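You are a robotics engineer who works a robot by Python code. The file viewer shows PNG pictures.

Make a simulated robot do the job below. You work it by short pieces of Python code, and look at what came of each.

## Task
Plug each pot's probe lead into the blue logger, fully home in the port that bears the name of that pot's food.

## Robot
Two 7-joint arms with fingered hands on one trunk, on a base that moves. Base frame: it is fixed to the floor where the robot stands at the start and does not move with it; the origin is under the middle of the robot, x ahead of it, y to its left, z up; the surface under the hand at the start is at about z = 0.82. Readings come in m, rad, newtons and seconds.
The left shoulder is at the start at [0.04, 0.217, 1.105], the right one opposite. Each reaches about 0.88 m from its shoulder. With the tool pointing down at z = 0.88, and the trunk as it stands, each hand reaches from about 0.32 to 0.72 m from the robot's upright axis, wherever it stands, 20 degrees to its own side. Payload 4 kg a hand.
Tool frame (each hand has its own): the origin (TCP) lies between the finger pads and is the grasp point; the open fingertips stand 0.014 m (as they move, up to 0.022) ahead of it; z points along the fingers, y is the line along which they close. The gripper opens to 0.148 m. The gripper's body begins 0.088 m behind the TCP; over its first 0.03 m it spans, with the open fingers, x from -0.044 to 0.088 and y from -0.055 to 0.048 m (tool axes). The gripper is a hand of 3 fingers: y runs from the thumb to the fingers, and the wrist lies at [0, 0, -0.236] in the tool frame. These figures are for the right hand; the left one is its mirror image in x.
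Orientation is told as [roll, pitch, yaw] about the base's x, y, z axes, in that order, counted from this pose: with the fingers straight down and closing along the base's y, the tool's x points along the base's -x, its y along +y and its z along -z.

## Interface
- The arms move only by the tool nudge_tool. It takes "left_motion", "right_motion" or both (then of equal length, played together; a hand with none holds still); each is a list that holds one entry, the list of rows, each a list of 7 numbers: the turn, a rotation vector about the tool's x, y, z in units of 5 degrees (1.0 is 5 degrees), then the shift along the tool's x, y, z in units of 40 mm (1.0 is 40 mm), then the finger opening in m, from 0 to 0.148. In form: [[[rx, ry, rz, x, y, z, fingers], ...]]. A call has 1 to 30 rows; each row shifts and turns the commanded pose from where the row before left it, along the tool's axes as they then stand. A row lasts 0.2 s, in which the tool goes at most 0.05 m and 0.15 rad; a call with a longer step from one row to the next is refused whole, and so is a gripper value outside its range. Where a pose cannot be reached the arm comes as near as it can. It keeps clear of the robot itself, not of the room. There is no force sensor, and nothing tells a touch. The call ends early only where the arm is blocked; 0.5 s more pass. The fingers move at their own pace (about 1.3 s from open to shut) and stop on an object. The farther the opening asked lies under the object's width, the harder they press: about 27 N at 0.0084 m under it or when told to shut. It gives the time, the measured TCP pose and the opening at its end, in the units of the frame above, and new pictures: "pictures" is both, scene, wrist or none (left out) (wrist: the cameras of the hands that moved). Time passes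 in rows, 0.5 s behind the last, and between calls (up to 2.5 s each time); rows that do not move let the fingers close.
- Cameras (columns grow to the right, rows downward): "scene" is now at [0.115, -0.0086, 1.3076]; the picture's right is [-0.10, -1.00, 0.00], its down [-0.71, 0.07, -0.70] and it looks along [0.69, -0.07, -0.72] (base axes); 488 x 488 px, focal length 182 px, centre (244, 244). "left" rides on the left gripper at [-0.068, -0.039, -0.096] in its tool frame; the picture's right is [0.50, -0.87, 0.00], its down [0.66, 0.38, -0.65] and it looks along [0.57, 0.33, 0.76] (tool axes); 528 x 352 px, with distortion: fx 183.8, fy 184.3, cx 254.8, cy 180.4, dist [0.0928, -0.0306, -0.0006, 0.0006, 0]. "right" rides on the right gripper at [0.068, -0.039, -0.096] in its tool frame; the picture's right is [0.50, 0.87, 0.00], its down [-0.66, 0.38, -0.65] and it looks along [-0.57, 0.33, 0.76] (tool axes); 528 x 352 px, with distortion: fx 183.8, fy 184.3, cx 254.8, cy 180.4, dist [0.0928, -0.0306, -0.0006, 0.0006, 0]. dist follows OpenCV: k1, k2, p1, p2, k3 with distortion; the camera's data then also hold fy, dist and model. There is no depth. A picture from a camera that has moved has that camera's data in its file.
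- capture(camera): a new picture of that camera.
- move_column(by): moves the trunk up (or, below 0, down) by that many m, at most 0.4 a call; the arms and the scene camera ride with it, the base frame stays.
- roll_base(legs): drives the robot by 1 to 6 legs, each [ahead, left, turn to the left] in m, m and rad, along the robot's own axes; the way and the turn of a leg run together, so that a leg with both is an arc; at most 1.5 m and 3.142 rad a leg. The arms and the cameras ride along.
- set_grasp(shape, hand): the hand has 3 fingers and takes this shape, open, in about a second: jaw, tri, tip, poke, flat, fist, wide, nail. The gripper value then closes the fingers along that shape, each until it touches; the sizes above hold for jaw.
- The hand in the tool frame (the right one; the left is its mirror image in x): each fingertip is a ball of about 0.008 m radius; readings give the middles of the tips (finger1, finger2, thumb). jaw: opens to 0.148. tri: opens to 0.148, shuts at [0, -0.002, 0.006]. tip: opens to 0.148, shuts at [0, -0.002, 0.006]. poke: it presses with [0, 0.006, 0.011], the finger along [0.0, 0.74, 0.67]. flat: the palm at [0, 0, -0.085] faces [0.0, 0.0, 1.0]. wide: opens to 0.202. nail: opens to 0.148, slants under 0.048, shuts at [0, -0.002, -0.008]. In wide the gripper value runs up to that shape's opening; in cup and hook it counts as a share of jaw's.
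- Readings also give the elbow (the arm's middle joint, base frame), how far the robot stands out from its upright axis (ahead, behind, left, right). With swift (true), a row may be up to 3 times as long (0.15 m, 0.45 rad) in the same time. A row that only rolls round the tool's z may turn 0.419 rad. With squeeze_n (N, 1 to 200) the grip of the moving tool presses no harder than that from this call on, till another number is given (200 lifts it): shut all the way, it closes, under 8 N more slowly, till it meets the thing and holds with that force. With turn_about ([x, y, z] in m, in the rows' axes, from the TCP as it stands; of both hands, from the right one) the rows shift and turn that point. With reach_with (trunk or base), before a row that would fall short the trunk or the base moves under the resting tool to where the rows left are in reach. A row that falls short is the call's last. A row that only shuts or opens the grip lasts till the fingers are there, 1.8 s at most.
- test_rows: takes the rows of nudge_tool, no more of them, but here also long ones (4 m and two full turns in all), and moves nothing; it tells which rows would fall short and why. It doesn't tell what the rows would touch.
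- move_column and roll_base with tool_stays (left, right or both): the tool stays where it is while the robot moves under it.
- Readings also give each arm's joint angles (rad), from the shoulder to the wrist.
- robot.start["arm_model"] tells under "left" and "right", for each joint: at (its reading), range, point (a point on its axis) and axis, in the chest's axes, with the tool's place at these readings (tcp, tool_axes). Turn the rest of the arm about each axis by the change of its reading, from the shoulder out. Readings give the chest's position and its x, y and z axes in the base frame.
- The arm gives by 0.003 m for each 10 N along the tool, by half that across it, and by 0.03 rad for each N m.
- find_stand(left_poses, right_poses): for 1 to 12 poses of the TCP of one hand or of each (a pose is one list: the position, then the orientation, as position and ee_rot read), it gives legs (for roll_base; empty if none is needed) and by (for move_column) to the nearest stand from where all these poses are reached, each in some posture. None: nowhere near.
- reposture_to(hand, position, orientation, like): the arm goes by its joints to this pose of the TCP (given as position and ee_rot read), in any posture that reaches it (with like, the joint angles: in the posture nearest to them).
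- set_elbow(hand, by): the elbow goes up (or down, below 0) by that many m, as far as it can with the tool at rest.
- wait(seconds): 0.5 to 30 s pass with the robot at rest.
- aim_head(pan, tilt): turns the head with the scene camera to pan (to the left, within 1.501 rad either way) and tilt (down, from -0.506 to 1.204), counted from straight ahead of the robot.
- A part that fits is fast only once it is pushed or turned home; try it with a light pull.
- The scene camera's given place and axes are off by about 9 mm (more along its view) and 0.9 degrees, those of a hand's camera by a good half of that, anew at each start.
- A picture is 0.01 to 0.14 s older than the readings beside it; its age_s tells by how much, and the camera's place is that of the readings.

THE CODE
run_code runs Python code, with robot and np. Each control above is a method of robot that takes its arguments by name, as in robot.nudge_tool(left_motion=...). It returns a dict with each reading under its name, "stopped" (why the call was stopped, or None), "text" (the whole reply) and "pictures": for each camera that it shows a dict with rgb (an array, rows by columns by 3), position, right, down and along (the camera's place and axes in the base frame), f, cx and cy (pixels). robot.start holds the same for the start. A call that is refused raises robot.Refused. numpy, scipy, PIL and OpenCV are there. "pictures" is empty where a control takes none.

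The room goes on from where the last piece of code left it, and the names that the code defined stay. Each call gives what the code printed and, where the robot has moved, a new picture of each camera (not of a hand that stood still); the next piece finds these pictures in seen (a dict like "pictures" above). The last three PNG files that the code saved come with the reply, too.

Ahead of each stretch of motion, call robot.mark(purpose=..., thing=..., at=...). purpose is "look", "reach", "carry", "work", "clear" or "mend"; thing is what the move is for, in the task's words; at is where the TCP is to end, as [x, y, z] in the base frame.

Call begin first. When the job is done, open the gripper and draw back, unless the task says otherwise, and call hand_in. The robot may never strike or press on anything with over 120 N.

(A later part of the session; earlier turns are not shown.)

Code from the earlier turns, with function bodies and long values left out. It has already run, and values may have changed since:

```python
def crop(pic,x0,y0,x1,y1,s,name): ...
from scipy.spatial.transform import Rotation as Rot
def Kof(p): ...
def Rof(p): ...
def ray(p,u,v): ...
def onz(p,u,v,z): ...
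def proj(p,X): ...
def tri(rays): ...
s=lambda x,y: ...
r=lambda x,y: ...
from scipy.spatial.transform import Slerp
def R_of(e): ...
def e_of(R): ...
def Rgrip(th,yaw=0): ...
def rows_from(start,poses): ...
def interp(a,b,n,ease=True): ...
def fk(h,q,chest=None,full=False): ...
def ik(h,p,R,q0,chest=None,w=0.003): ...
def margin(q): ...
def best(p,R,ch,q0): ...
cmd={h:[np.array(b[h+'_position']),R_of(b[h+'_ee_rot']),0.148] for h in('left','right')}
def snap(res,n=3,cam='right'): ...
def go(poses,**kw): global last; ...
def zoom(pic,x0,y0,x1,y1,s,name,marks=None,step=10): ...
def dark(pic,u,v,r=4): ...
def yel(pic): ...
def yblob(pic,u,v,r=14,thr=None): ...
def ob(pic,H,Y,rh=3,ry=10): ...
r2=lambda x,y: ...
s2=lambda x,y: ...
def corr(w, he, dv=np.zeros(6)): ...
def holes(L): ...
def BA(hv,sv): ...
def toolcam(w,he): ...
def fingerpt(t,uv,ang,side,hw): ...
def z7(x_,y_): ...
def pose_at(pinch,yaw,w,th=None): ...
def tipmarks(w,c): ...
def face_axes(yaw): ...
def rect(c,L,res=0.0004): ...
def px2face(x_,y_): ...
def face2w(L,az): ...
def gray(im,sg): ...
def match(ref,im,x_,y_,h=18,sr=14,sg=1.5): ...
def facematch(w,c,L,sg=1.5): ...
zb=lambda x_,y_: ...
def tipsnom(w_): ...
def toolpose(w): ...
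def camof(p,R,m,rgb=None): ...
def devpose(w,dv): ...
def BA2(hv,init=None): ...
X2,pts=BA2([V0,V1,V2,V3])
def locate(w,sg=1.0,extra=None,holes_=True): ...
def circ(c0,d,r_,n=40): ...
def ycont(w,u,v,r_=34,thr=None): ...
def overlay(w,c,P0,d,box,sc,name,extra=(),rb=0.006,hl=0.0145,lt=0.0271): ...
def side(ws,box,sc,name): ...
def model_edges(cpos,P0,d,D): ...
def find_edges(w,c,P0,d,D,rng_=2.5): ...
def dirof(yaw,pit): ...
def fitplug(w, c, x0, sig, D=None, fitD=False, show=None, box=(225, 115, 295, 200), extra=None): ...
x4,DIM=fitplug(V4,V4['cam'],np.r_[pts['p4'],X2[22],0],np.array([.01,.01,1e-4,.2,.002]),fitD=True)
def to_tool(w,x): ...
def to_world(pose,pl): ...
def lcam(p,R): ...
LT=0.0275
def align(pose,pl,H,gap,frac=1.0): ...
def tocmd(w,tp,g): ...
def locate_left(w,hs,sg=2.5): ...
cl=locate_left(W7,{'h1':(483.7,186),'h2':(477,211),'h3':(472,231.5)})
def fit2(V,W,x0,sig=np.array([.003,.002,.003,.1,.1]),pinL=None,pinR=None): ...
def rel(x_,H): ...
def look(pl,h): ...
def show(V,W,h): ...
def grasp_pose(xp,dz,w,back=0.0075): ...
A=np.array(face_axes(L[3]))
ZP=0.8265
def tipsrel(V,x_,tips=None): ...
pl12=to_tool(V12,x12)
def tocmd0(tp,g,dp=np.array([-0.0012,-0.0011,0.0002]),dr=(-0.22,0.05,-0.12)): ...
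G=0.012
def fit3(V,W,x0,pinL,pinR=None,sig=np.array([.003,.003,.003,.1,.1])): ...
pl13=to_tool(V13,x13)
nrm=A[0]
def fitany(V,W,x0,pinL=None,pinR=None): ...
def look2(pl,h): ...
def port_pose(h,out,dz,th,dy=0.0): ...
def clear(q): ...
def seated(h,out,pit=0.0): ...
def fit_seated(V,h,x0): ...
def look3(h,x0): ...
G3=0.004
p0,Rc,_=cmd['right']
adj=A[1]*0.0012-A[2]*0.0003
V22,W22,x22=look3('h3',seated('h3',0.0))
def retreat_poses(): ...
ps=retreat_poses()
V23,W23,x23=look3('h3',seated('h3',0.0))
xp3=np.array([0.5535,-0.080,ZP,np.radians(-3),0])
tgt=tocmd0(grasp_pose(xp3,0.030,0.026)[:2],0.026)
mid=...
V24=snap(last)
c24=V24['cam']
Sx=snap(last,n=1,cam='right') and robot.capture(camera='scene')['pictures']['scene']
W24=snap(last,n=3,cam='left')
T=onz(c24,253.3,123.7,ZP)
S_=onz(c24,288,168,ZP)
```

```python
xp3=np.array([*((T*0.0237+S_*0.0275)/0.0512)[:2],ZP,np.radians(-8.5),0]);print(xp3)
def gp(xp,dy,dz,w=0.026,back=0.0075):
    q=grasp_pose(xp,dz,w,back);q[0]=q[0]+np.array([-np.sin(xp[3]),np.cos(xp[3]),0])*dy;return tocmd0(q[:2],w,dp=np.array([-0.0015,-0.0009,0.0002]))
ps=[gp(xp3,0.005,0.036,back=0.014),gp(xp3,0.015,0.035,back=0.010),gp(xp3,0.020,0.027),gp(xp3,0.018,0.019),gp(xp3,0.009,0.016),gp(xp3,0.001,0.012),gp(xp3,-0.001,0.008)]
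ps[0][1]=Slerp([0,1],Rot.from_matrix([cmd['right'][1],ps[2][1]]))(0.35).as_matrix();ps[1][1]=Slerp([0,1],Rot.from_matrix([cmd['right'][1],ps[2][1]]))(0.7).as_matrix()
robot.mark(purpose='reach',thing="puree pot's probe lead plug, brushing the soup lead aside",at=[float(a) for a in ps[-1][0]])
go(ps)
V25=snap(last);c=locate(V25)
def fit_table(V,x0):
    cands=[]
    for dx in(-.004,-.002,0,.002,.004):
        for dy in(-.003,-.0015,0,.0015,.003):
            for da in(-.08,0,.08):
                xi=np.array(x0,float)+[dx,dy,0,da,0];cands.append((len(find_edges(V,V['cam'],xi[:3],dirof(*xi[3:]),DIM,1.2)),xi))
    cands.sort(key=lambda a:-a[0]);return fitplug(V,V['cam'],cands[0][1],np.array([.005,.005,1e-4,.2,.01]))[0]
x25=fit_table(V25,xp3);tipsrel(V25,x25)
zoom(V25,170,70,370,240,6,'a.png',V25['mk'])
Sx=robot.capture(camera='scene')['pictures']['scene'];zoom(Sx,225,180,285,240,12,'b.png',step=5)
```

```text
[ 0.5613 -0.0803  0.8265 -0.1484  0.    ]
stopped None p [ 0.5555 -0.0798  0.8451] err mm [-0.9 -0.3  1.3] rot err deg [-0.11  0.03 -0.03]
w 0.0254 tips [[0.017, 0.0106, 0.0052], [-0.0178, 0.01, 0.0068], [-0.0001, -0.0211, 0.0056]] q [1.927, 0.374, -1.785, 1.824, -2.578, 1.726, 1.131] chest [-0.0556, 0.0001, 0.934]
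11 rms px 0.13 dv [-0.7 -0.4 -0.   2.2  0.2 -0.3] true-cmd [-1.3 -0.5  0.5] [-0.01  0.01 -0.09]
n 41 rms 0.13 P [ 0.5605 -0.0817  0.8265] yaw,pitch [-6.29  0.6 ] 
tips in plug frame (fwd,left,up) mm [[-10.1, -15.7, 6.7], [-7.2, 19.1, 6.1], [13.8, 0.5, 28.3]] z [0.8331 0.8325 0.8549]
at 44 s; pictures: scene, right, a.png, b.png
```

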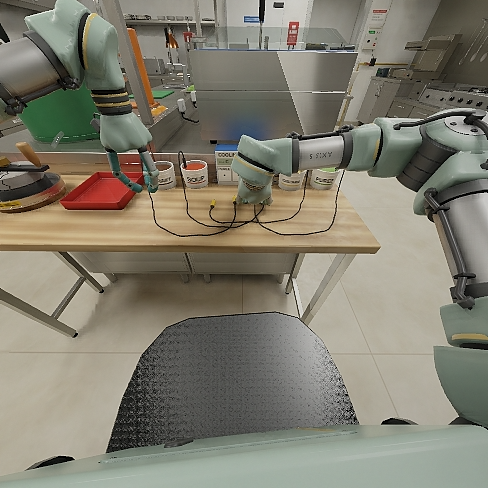

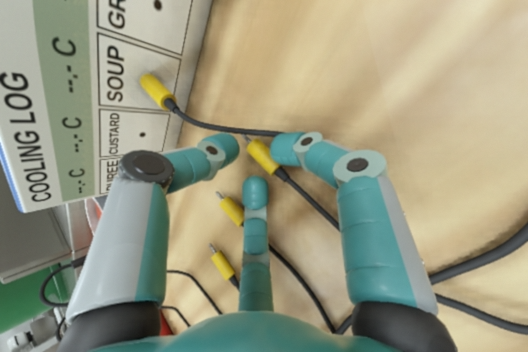

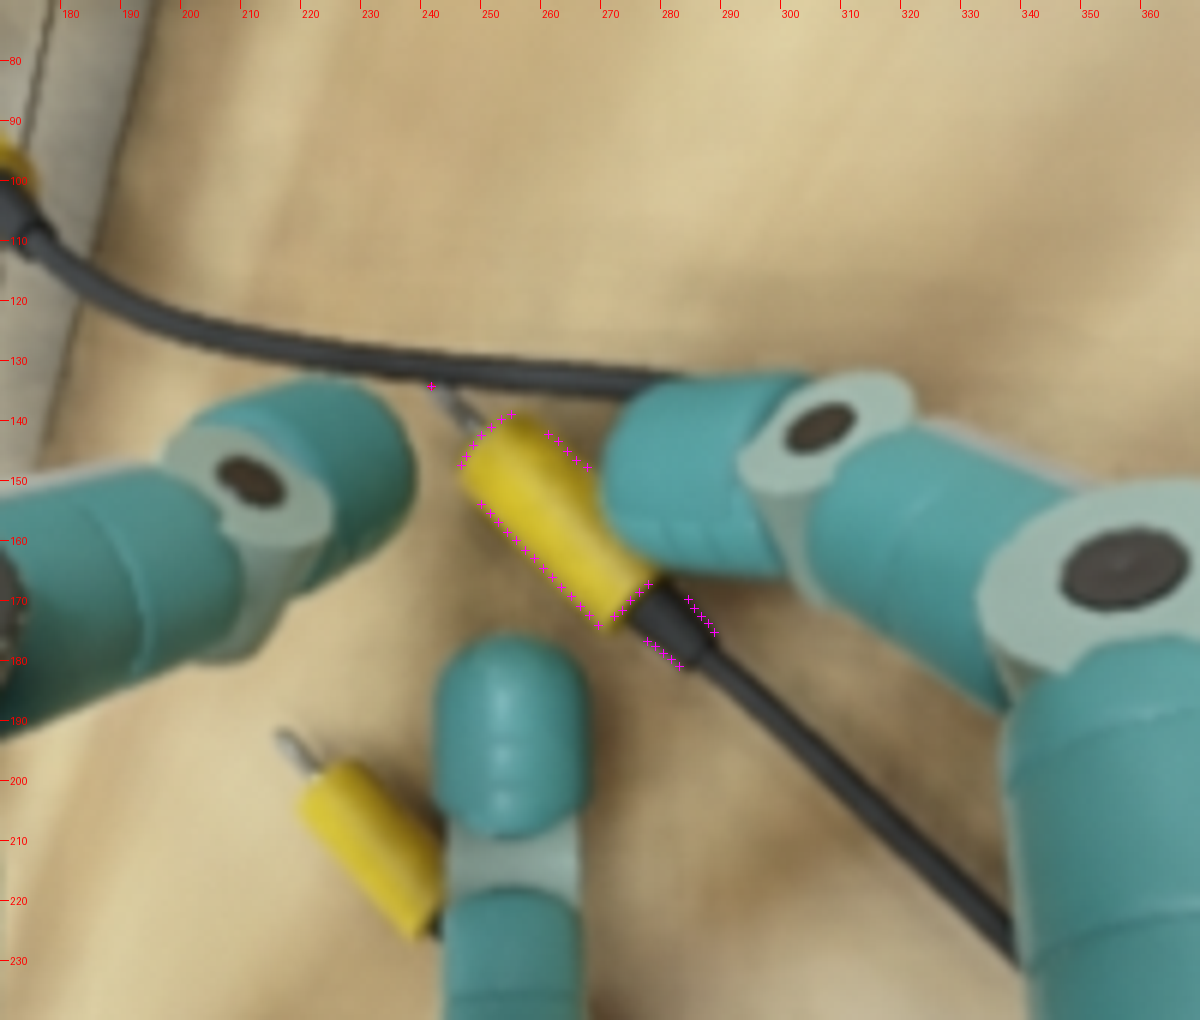

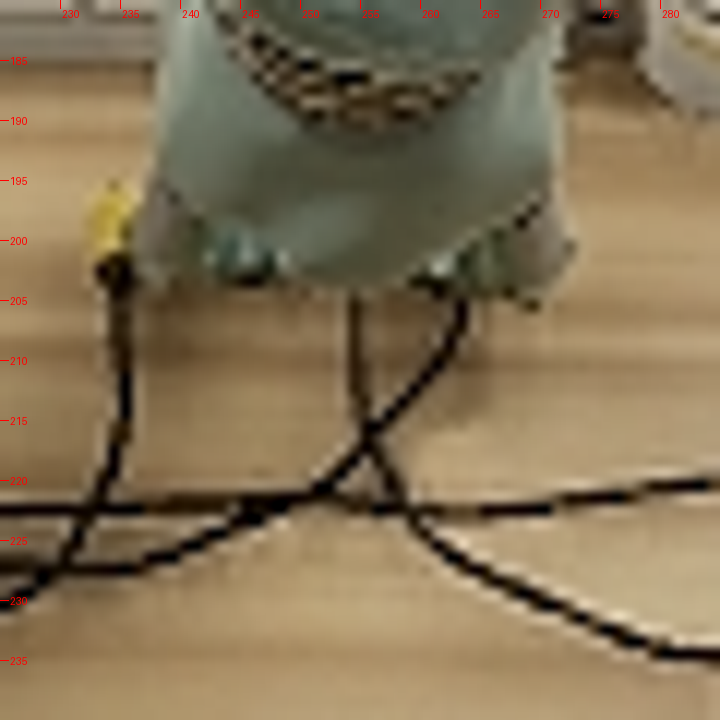

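```python
def descend(V,xp,dz=0.001):
    g=grasp_pose(xp,dz,0.021,0.0078);tgt=tocmd(V,g[:2],0.021)
    ps=interp(cmd['right'],tgt,3)
    ps[0][2]=0.026;ps[1][2]=0.021;ps[2][2]=0.021
    return ps
x25[4]=0
ps=descend(V25,x25)
robot.mark(purpose='reach',thing="puree pot's probe lead plug",at=[float(a) for a in ps[-1][0]])
go(ps)
V26=snap(last);c=locate(V26);x26=fit_table(V26,x25);tipsrel(V26,x26)
zoom(V26,200,100,320,220,8,'a.png',V26['mk'])
```

```text
stopped None p [ 0.5533 -0.0809  0.8377] err mm [-1.9 -0.4  1.1] rot err deg [-0.05  0.12 -0.09]
w 0.0202 tips [[0.0148, 0.0077, 0.0045], [-0.0154, 0.0088, 0.0043], [-0.0005, -0.0178, 0.006]] q [1.911, 0.394, -1.784, 1.847, -2.585, 1.698, 1.119] chest [-0.056, 0.0001, 0.934]
9 rms px 0.14 dv [-0.3 -0.6  0.7  3.7 -0.2 -0.5] true-cmd [-2.  -0.8  1.6] [ 0.16  0.07 -0.11]
n 34 rms 0.15 P [ 0.5603 -0.0819  0.8265] yaw,pitch [-6.    0.41] 
tips in plug frame (fwd,left,up) mm [[-9.5, -14.9, 3.1], [-10.3, 15.3, 2.6], [10.1, 0.2, 19.6]] z [0.8296 0.829  0.8462]
at 45 s; pictures: scene, right, a.png
```

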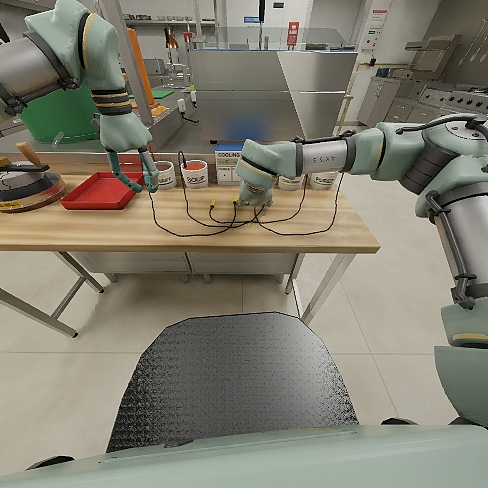

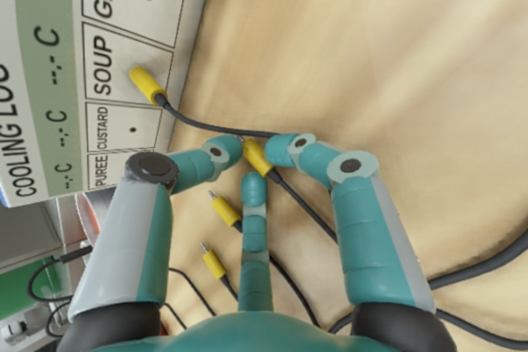

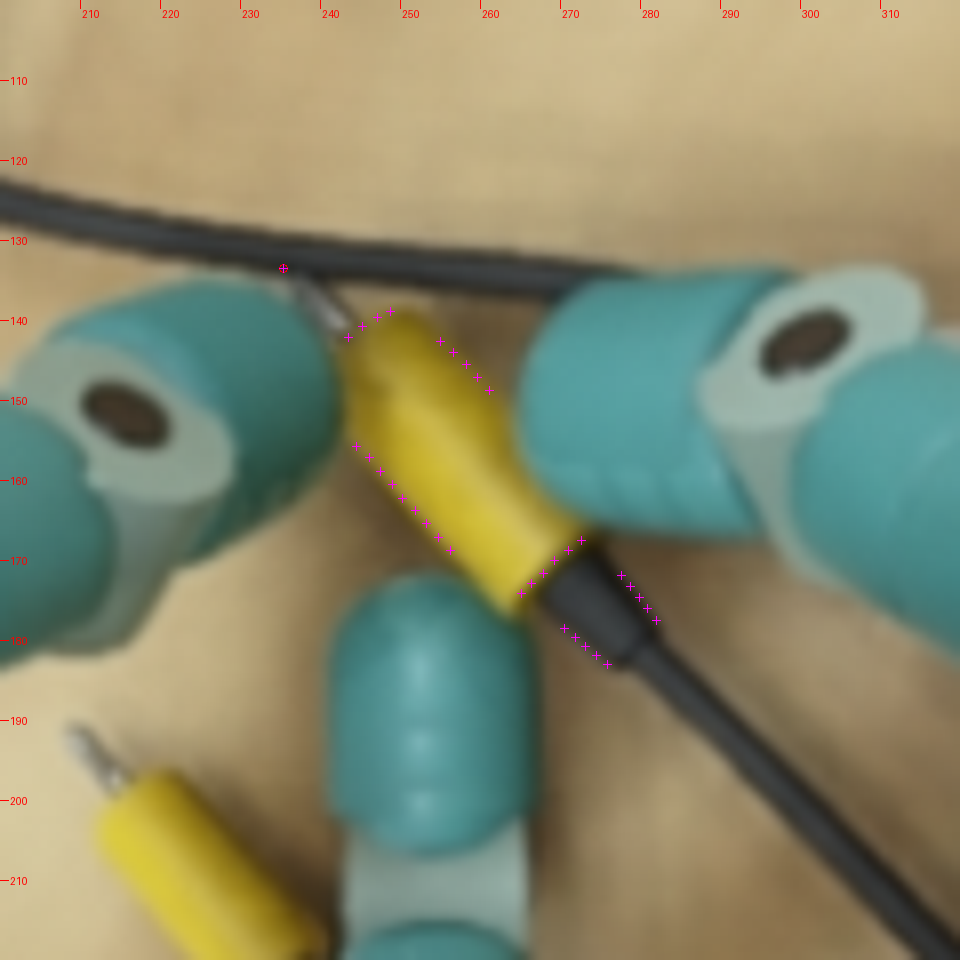

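```python
pl26=to_tool(V26,x26);print(pl12,pl13,pl26)
def predict(plg):
    d=plg[1]+(pl13[1]-pl12[1])*np.array([0.5,1,1]);d/=np.linalg.norm(d)
    c_=plg[0]+(pl13[0]-pl12[0]);c_[0]=-0.0007
    return c_,d
def bezier(P,n,R0_,R1_,g):
    from math import comb
    sl=Slerp([0,1],Rot.from_matrix([R0_,R1_]));out=[];k=len(P)-1
    for i in range(1,n+1):
        t=i/n;t=0.55*t+0.45*(3*t*t-2*t**3)
        out.append([sum(comb(k,j)*t**j*(1-t)**(k-j)*np.array(P[j]) for j in range(k+1)),sl(t).as_matrix(),g])
    return out
plp=predict(pl26)
p0,Rc,_=cmd['right']
R26=V26['pose'][1]
tgt=tocmd0(align(V26['pose'],plp,pts['h1'],0.007),G)
up1=p0+[0,0.0005,0.005];up2=p0+[-0.002,0.005,0.013]
ps=[[p0,Rc,G],[p0,Rc,G],[up1,Rc,G],[up2,Rc,G]]+bezier([up2,up2+[-0.012,0.035,0.03],np.array([0.545,0.04,tgt[0][2]+0.004]),tgt[0]],12,Rc,tgt[1],G)
for q in ps: print((q[0]+q[1]@plp[0]).round(3),end=' ')
print(robot.test_rows(right_motion=[rows_from(cmd['right'],ps)])['text'])
robot.mark(purpose='carry',thing="puree pot's probe lead plug to the PUREE port",at=[float(a) for a in tgt[0]])
go(ps,squeeze_n=6)
def relocL(W,h):
    # follow the small flex of the robot: shift the left camera by the free holes
    ks=[k for k in FREE if k!=h];c=dict(cl);c['rgb']=W['rgb']
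    dd=[dark(W,*proj(cl,pts[k])[0],3)-proj(cl,pts[k])[0] for k in ks];print('left shift',np.round(dd,2).tolist())
    return c,dd
FREE=['h1','h2']
def lookA(pl,h):
    V=snap(last);locate(V);W=snap(last,n=5,cam='left');W['cam'],dd=relocL(W,None)
    x0=to_world(V['pose'],pl);print('rigid:',end=' ');rel(x0,pts[h]);cands=[]
    for s_ in(-.003,-.0015,0,.0015,.003):
        for dy in(-.002,0,.002):
            for da in(-.1,-.05,0,.05,.1):
                xi=x0+np.r_[dirof(*x0[3:])*s_+A[1]*dy,da,0];cands.append((len(find_edges(V,V['cam'],xi[:3],dirof(*xi[3:]),DIM,1.2)),xi))
    cands.sort(key=lambda a:-a[0])
    try: x_=fitplug(V,V['cam'],cands[0][1],np.array([.003,.001,.003,.05,.05]))[0];rel(x_,pts[h]);tipsrel(V,x_)
    except Exception as e: print('fit failed',e);x_=x0;V['mk']=None
    d=dirof(*x_[3:]);W['mk']=[(*(a+.5),0.5) for a in proj(cl,np.array([x_[:3]+d*LT,x_[:3]+d*.02]))]
    show(V,W,h);u,v_=proj(cl,pts[h])[0].astype(int);zoom(W,u-32,v_-12,u+8,v_+18,28,'b.png',step=2)
    return V,W,x_
V27,W27,x27=lookA(plp,'h1')
```

```text
(array([-0.0007,  0.004 ,  0.0127]), array([-0.0155, -0.7262,  0.6873])) (array([-0.0009,  0.0015,  0.0126]), array([ 0.0174, -0.7477,  0.6638])) (array([-0.0002,  0.003 ,  0.0133]), array([-0.0055, -0.7253,  0.6884]))
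[ 0.564 -0.081  0.827] [ 0.564 -0.081  0.827] [ 0.564 -0.08   0.832] [ 0.562 -0.076  0.84 ] [ 0.56  -0.07   0.844] [ 0.558 -0.061  0.849] [ 0.557 -0.049  0.854] [ 0.557 -0.036  0.858] [ 0.559 -0.022  0.861] [ 0.564 -0.008  0.862] [0.571 0.004 0.863] [0.582 0.013 0.863] [0.595 0.018 0.862] [0.609 0.019 0.861] [0.624 0.018 0.86 ] [0.637 0.015 0.86 ] every row is in reach
right fingertips at the last pose, as now bent (base frame): [[0.623, -0.001, 0.86], [0.625, 0.029, 0.861], [0.644, 0.012, 0.877]]
stopped None p [0.628  0.0126 0.8695] err mm [-0.5 -1.8 -0.3] rot err deg [-0.19 -0.09  0.07]
w 0.0144 tips [[0.0115, 0.0039, 0.0036], [-0.0113, 0.0038, 0.004], [-0.0005, -0.0088, 0.0037]] q [1.892, 0.094, -1.724, 1.281, -2.405, 1.578, 0.859] chest [-0.0569, 0.0004, 0.9331]
3 rms px 0.24 dv [-0.4 -0.8  0.   0.4 -0.2  0. ] true-cmd [-0.6 -1.9 -0.4] [-0.22 -0.13  0.04]
left shift [[-0.09, 0.35], [-1.54, -0.27]]
rigid: tip (in,left,up) mm [-6.3 -0.7 -0.5]  body front [-19.7  -0.7  -0.5] yaw err 0.2 pitch 0.2
n 21 rms 0.14 P [0.6372 0.0138 0.858 ] yaw,pitch [-5.22 -0.78] 
tip (in,left,up) mm [-5.6  0.1 -2.2]  body front [-19.    0.3  -2. ] yaw err -0.7 pitch -0.8
tips in plug frame (fwd,left,up) mm [[-9.4, -13.7, 5.9], [-9.7, 9.1, 5.7], [-0.3, -1.4, 14.5]] z [0.864  0.8639 0.8725]
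at 50 s; pictures: scene, right, a.png, b.png
```

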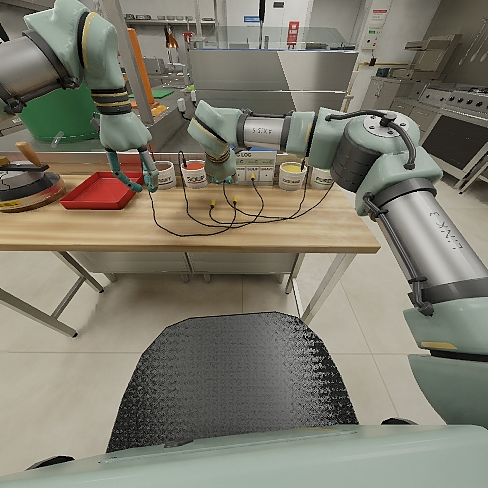

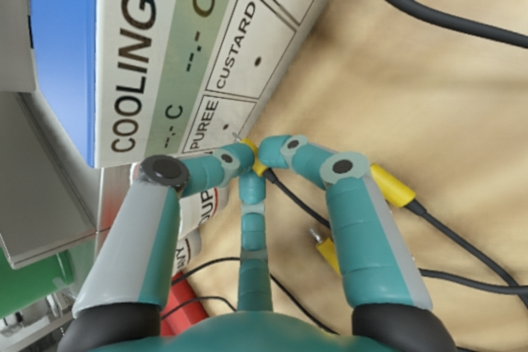

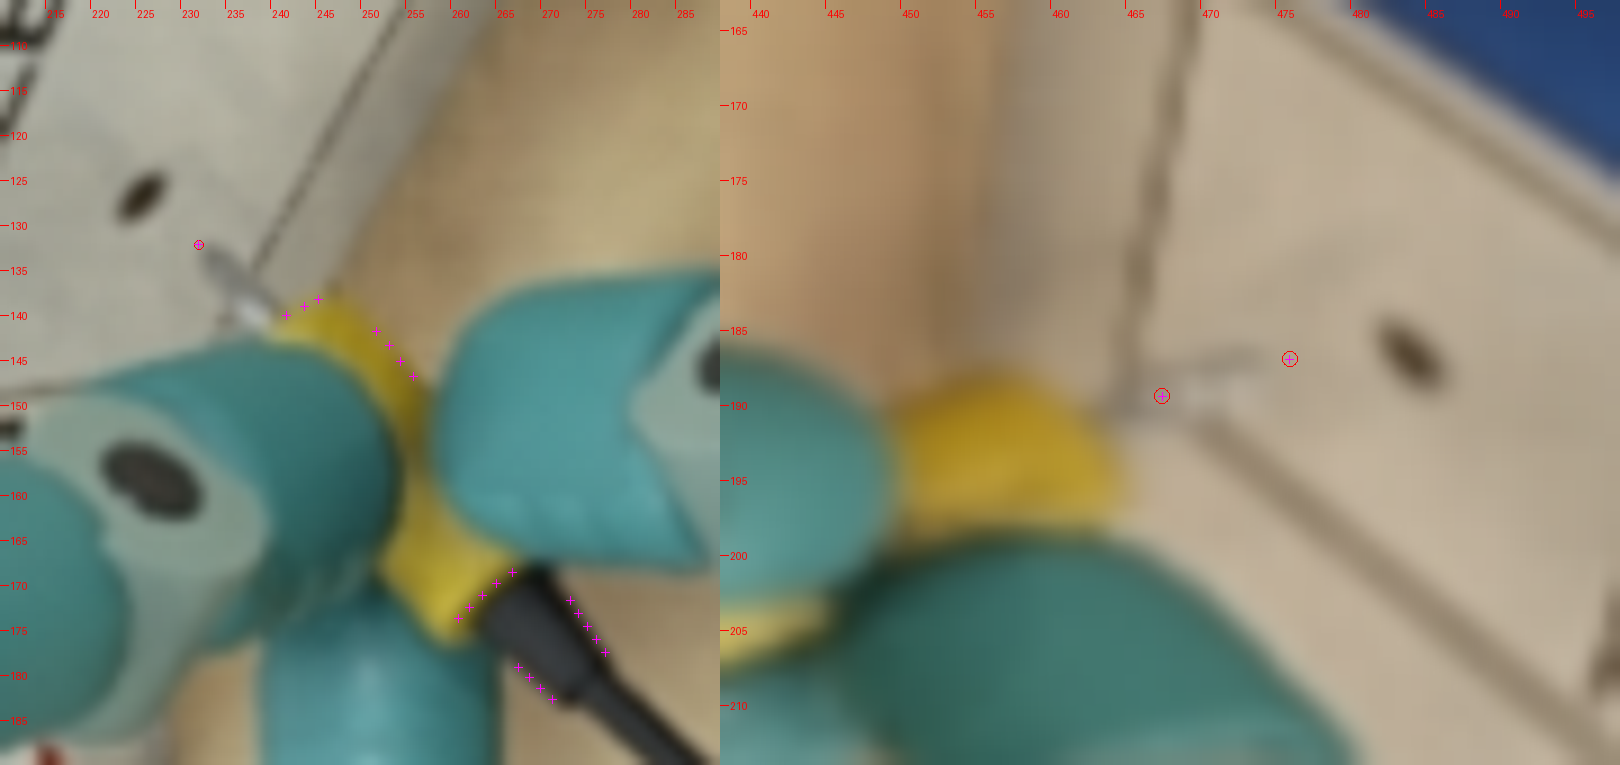

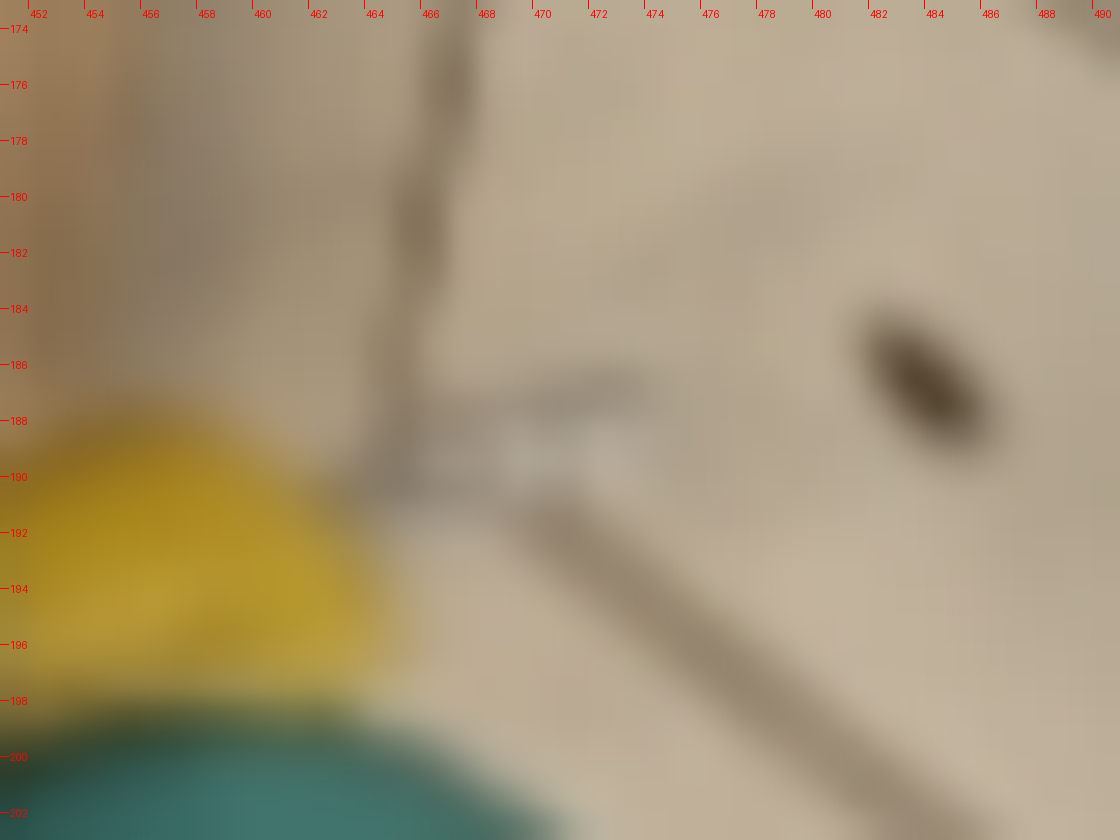

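```python
def holeobs(V,ks):
    o={}
    for k in ks:
        u=proj(V['cam'],pts[k])[0]
        if 12<u[0]<515 and 12<u[1]<340:
            q=dark(V,*u,7)
            if np.linalg.norm(q-u)<3: o[k]=q
    print({k:(q-proj(V['cam'],pts[k])[0]).round(2).tolist() for k,q in o.items()});return o
locate(V27,extra=holeobs(V27,['h1','h2']));holeobs(V27,['h1','h2'])
def shiftcam(W,dd):
    c=dict(cl);c['cx']=cl['cx']+dd[0];c['cy']=cl['cy']+dd[1];c['rgb']=W['rgb'];W['cam']=c
shiftcam(W27,[-0.09,0.35])
x27=fit3(V27,W27,x27,pinL=[(466,189.5),(473,188.2),(456.5,193.3)],pinR=[(233.7,134.2),(238.2,139.2)]);rel(x27,pts['h1']);tipsrel(V27,x27);show(V27,W27,'h1')
T,e=tri([ray(V27['cam'],232.4-.5,132.7-.5),ray(W27['cam'],475-.5,187.9-.5)]);print(A@(T-pts['h1'])*1e3,e)
```

```text
{'h1': [0.04, -0.43], 'h2': [0.26, -0.58]}
5 rms px 0.24 dv [-0.4 -0.6  0.   1.4  0.4  0.2] true-cmd [-0.5 -1.7 -0.4] [-0.16 -0.09  0.05]
{'h1': [-0.09, -0.24], 'h2': [0.09, -0.22]}
n [20, 0] rms 0.58 P [0.6371 0.0139 0.8583] yaw,pitch [-4.8 -1.3]
tip (in,left,up) mm [-5.7  0.3 -2.1]  body front [-19.1   0.4  -1.8] yaw err -0.4 pitch -1.3
tips in plug frame (fwd,left,up) mm [[-9.3, -13.4, 5.5], [-9.5, 9.4, 5.3], [-0.2, -1.3, 14.1]] z [0.864  0.8639 0.8725]
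[-6.4561  0.042  -1.7344] [np.float64(0.00013920457723570767), np.float64(0.00013920457723567685)]
at 50 s; pictures: a.png
```

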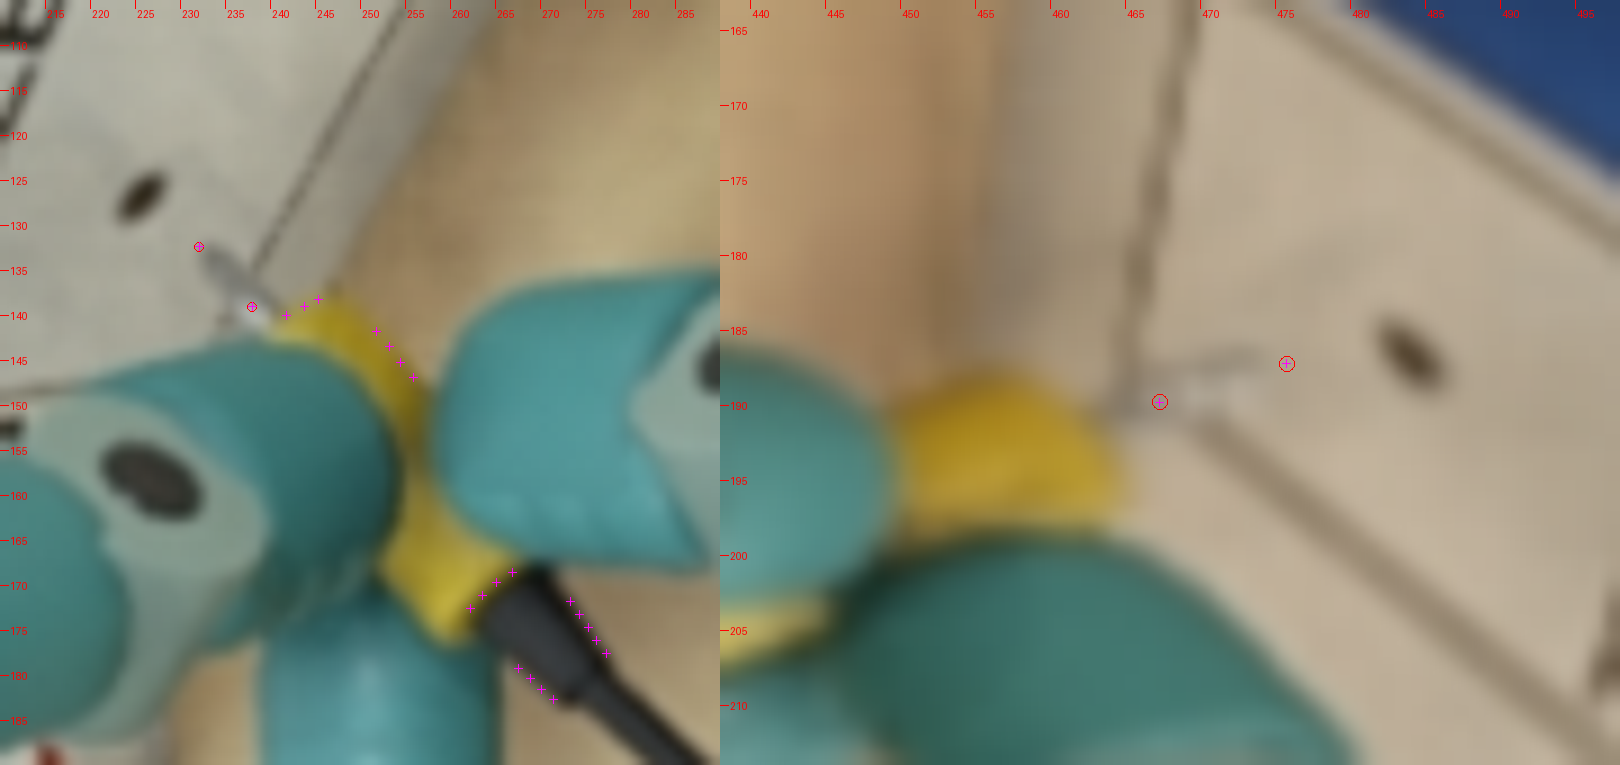

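```python
pl27=to_tool(V27,x27)
p0,Rc,_=cmd['right'];adj=A[2]*0.0021-A[1]*0.0004
tgt=[p0+adj+nrm*0.008,Rc,G]
robot.mark(purpose='work',thing="puree pot's probe lead plug into the PUREE port",at=[float(a) for a in tgt[0]])
go([[p0+adj+nrm*0.002,Rc,G],[p0+adj+nrm*0.005,Rc,G],tgt])
V28,W28,x28=lookA(pl27,'h1')
```

```text
stopped None p [0.6327 0.0133 0.872 ] err mm [-3.8 -0.1  0.1] rot err deg [-0.19 -0.09  0.07]
w 0.0144 tips [[0.0115, 0.0039, 0.0036], [-0.0113, 0.0038, 0.004], [-0.0005, -0.0088, 0.0037]] q [1.888, 0.084, -1.721, 1.241, -2.395, 1.566, 0.834] chest [-0.0569, 0.0004, 0.9331]
3 rms px 0.24 dv [-0.5 -1.  -0.6  0.1 -0.   0.2] true-cmd [-2.2 -0.8 -0.3] [-0.2  -0.09  0.08]
left shift [[0.65, 0.56], [-0.61, -3.86]]
rigid: tip (in,left,up) mm [0.6 0.7 0.1]  body front [-12.8   0.8   0.4] yaw err -0.3 pitch -1.3
n 21 rms 0.13 P [0.6436 0.014  0.86  ] yaw,pitch [-5.11 -1.32] 
tip (in,left,up) mm [ 0.8  0.8 -0.5]  body front [-12.6   1.   -0.1] yaw err -0.6 pitch -1.3
tips in plug frame (fwd,left,up) mm [[-9.5, -13.8, 6.1], [-9.7, 9.0, 5.9], [-0.4, -1.5, 14.7]] z [0.8663 0.8661 0.8747]
at 51 s; pictures: scene, right, a.png, b.png
```

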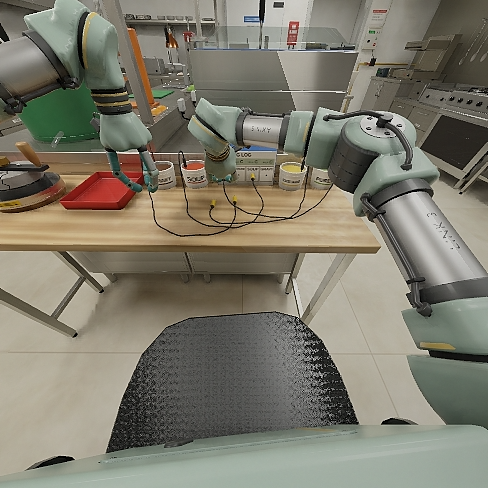

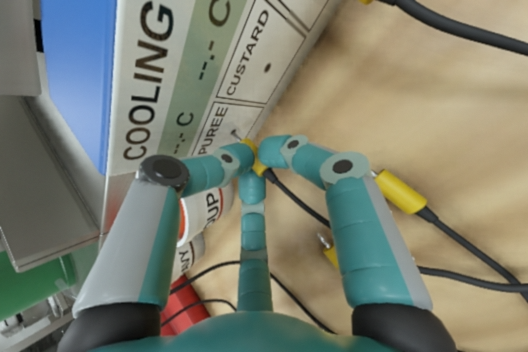

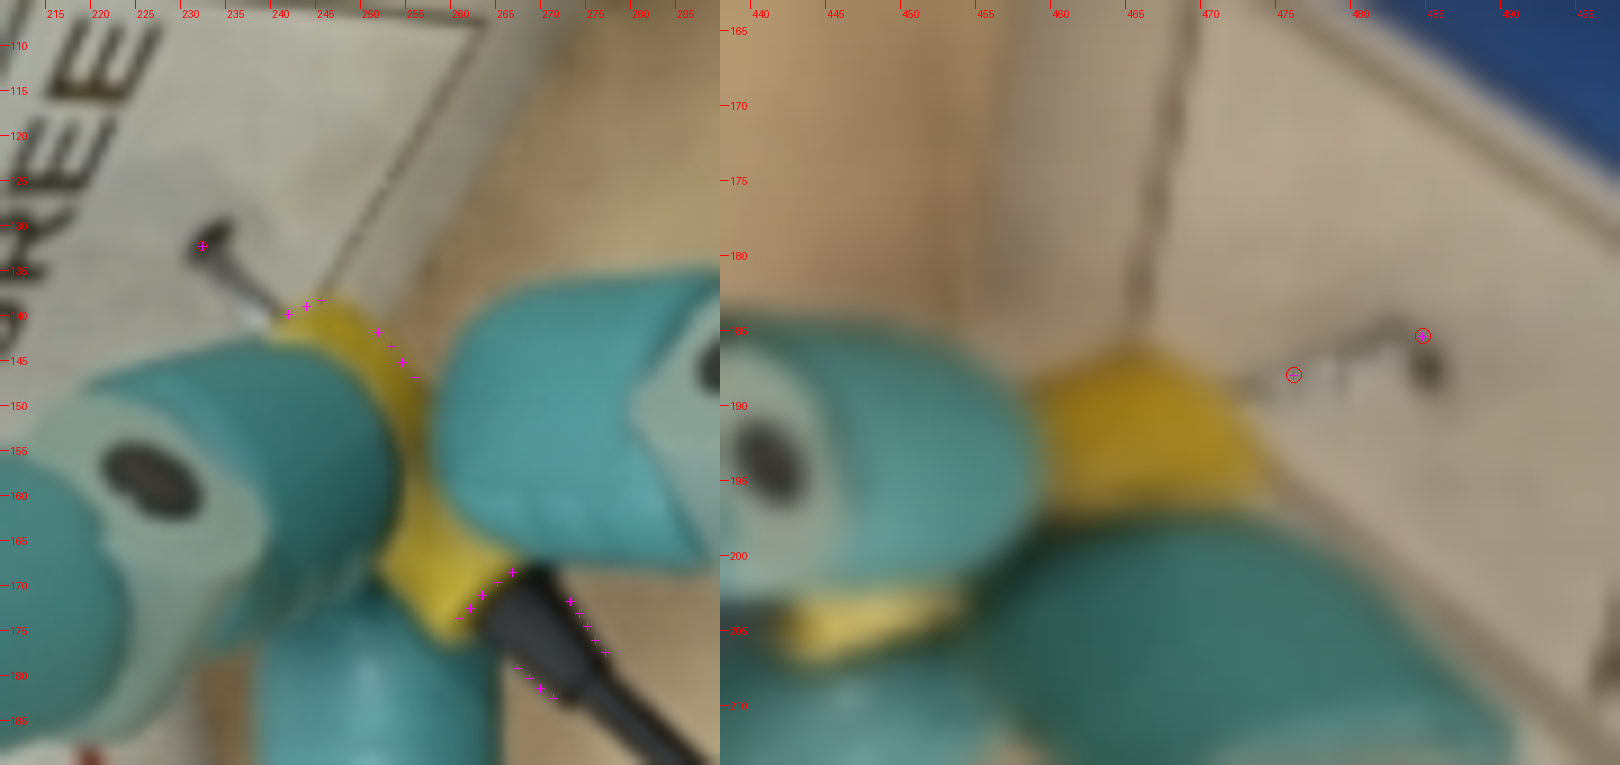

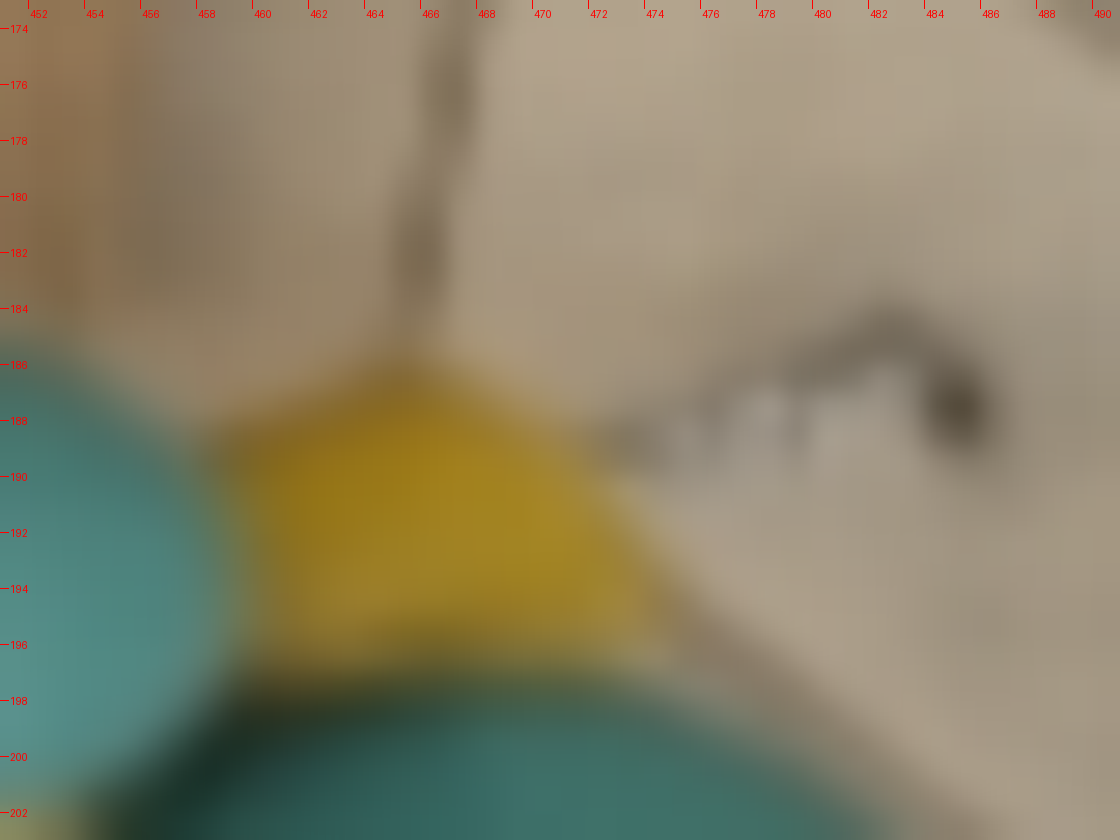

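```python
p0,Rc,_=cmd['right'];adj=-A[1]*0.0008+A[2]*0.0003
tgt=[p0+adj+nrm*0.0075,Rc,G]
robot.mark(purpose='work',thing="puree pot's probe lead plug into the PUREE port",at=[float(a) for a in tgt[0]])
go([[p0+adj+nrm*0.0012,Rc,G],[p0+adj+nrm*0.004,Rc,G],tgt])
V29,W29,x29=look3('h1',seated('h1',0.008))
```

```text
stopped None p [0.6405 0.0121 0.8722] err mm [-3.4  0.1  0. ] rot err deg [-0.3   0.03  0.07]
w 0.0148 tips [[0.0117, 0.0056, 0.0043], [-0.0114, 0.0046, 0.0047], [-0.0005, -0.0088, 0.0037]] q [1.881, 0.075, -1.719, 1.204, -2.386, 1.555, 0.81] chest [-0.0572, 0.0011, 0.9322]
2 rms px 0.12 dv [-1.3 -0.1 -1.1  0.3 -0.1 -0.1] true-cmd [-3.  -0.3 -1. ] [-0.25  0.04  0.07]
n 22 rms 0.2 P [0.6484 0.0126 0.8601] yaw,pitch [-4.42 -0.91] 
tip (in,left,up) mm [ 5.7  0.1 -0.1]  body front [-7.7  0.1  0.1] yaw err 0.1 pitch -0.9
tips in plug frame (fwd,left,up) mm [[-8.6, -13.2, 3.9], [-7.9, 9.9, 4.3], [1.4, -0.9, 14.1]] z [0.8642 0.8646 0.8742]
at 52 s; pictures: scene, right, a.png
```

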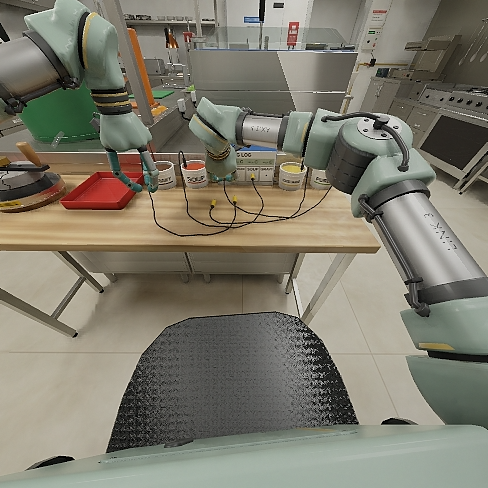

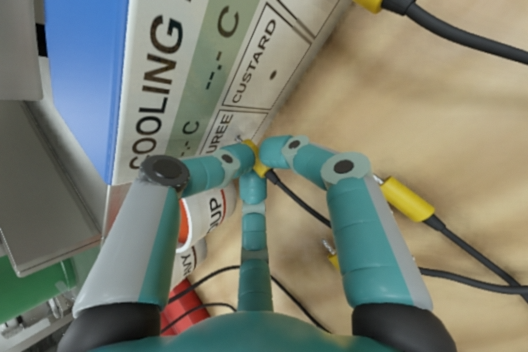

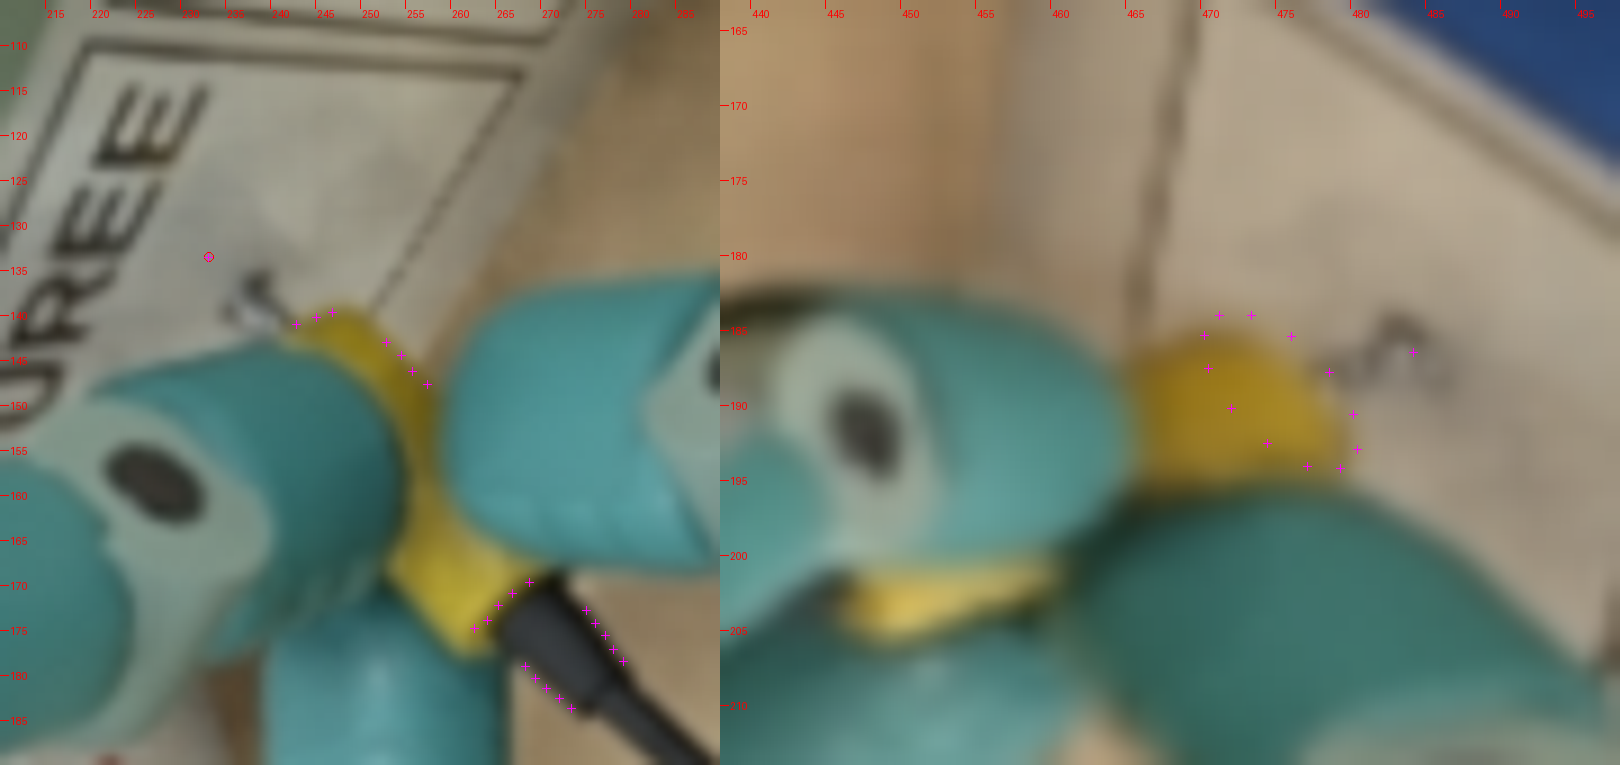

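```python
def regrip_poses(h,start,depth=0.008):
    tgt=tocmd0(port_pose(h,LT-depth+0.0097,-0.0035,52),0.024)
    p0,Rc,_=start
    q1=[p0-nrm*0.004+[0,0,0.0003],Rc,0.021];q2=[p0-nrm*0.0075,Slerp([0,1],Rot.from_matrix([Rc,tgt[1]]))(0.15).as_matrix(),0.024]
    return [q1,q2]+interp(q2,tgt,3)
p0,Rc,_=cmd['right'];q0=[p0+nrm*0.003,Rc,G]
robot.mark(purpose='work',thing="puree pot's probe lead plug into the PUREE port",at=[float(a) for a in q0[0]])
go([[p0+nrm*0.0015,Rc,G],q0])
V30,W30,x30=look3('h1',seated('h1',0.0055))
hh='h1';ps=regrip_poses('h1',cmd['right'],(x30[:3]+dirof(*x30[3:])*LT-pts['h1'])@A[0])
for q in[cmd['right']]+ps: print(clear(q))
```

```text
stopped None p [0.6432 0.0129 0.8723] err mm [-3.7  1.2  0.1] rot err deg [-0.17  0.13  0.02]
w 0.0143 tips [[0.0129, 0.0049, 0.0053], [-0.0114, 0.0046, 0.0047], [-0.0005, -0.0088, 0.0037]] q [1.878, 0.07, -1.717, 1.189, -2.382, 1.55, 0.801] chest [-0.057, 0.0011, 0.9322]
2 rms px 0.12 dv [-0.7 -0.5 -0.9  0.3 -0.1 -0.1] true-cmd [-3.3  0.1 -1. ] [-0.25  0.17  0.05]
n 20 rms 0.17 P [0.6504 0.0123 0.8603] yaw,pitch [-4.15 -1.34] 
tip (in,left,up) mm [ 7.7  0.2 -0.2]  body front [-5.6  0.1  0.2] yaw err 0.3 pitch -1.3
tips in plug frame (fwd,left,up) mm [[-7.0, -13.9, 3.4], [-7.4, 10.4, 4.1], [1.9, -0.5, 13.9]] z [0.8639 0.8646 0.8742]
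[[-25.5, -13.9, 3.3], [-25.8, 10.3, 3.5], [-10.0, -1.7, 17.4]]
[[-31.1, -17.8, 2.1], [-31.5, 14.2, 2.3], [-10.6, -1.6, 20.7]]
[[-34.9, -19.1, 1.2], [-35.3, 15.5, 1.4], [-13.2, -1.7, 21.9]]
[[-33.7, -18.5, -0.8], [-34.0, 16.1, -0.6], [-13.0, -1.1, 20.8]]
[[-32.1, -17.7, -3.6], [-32.3, 17.0, -3.4], [-12.7, -0.4, 19.3]]
[[-31.0, -17.1, -5.5], [-31.0, 17.6, -5.4], [-12.5, 0.2, 18.2]]
at 53 s; pictures: scene, a.png
```

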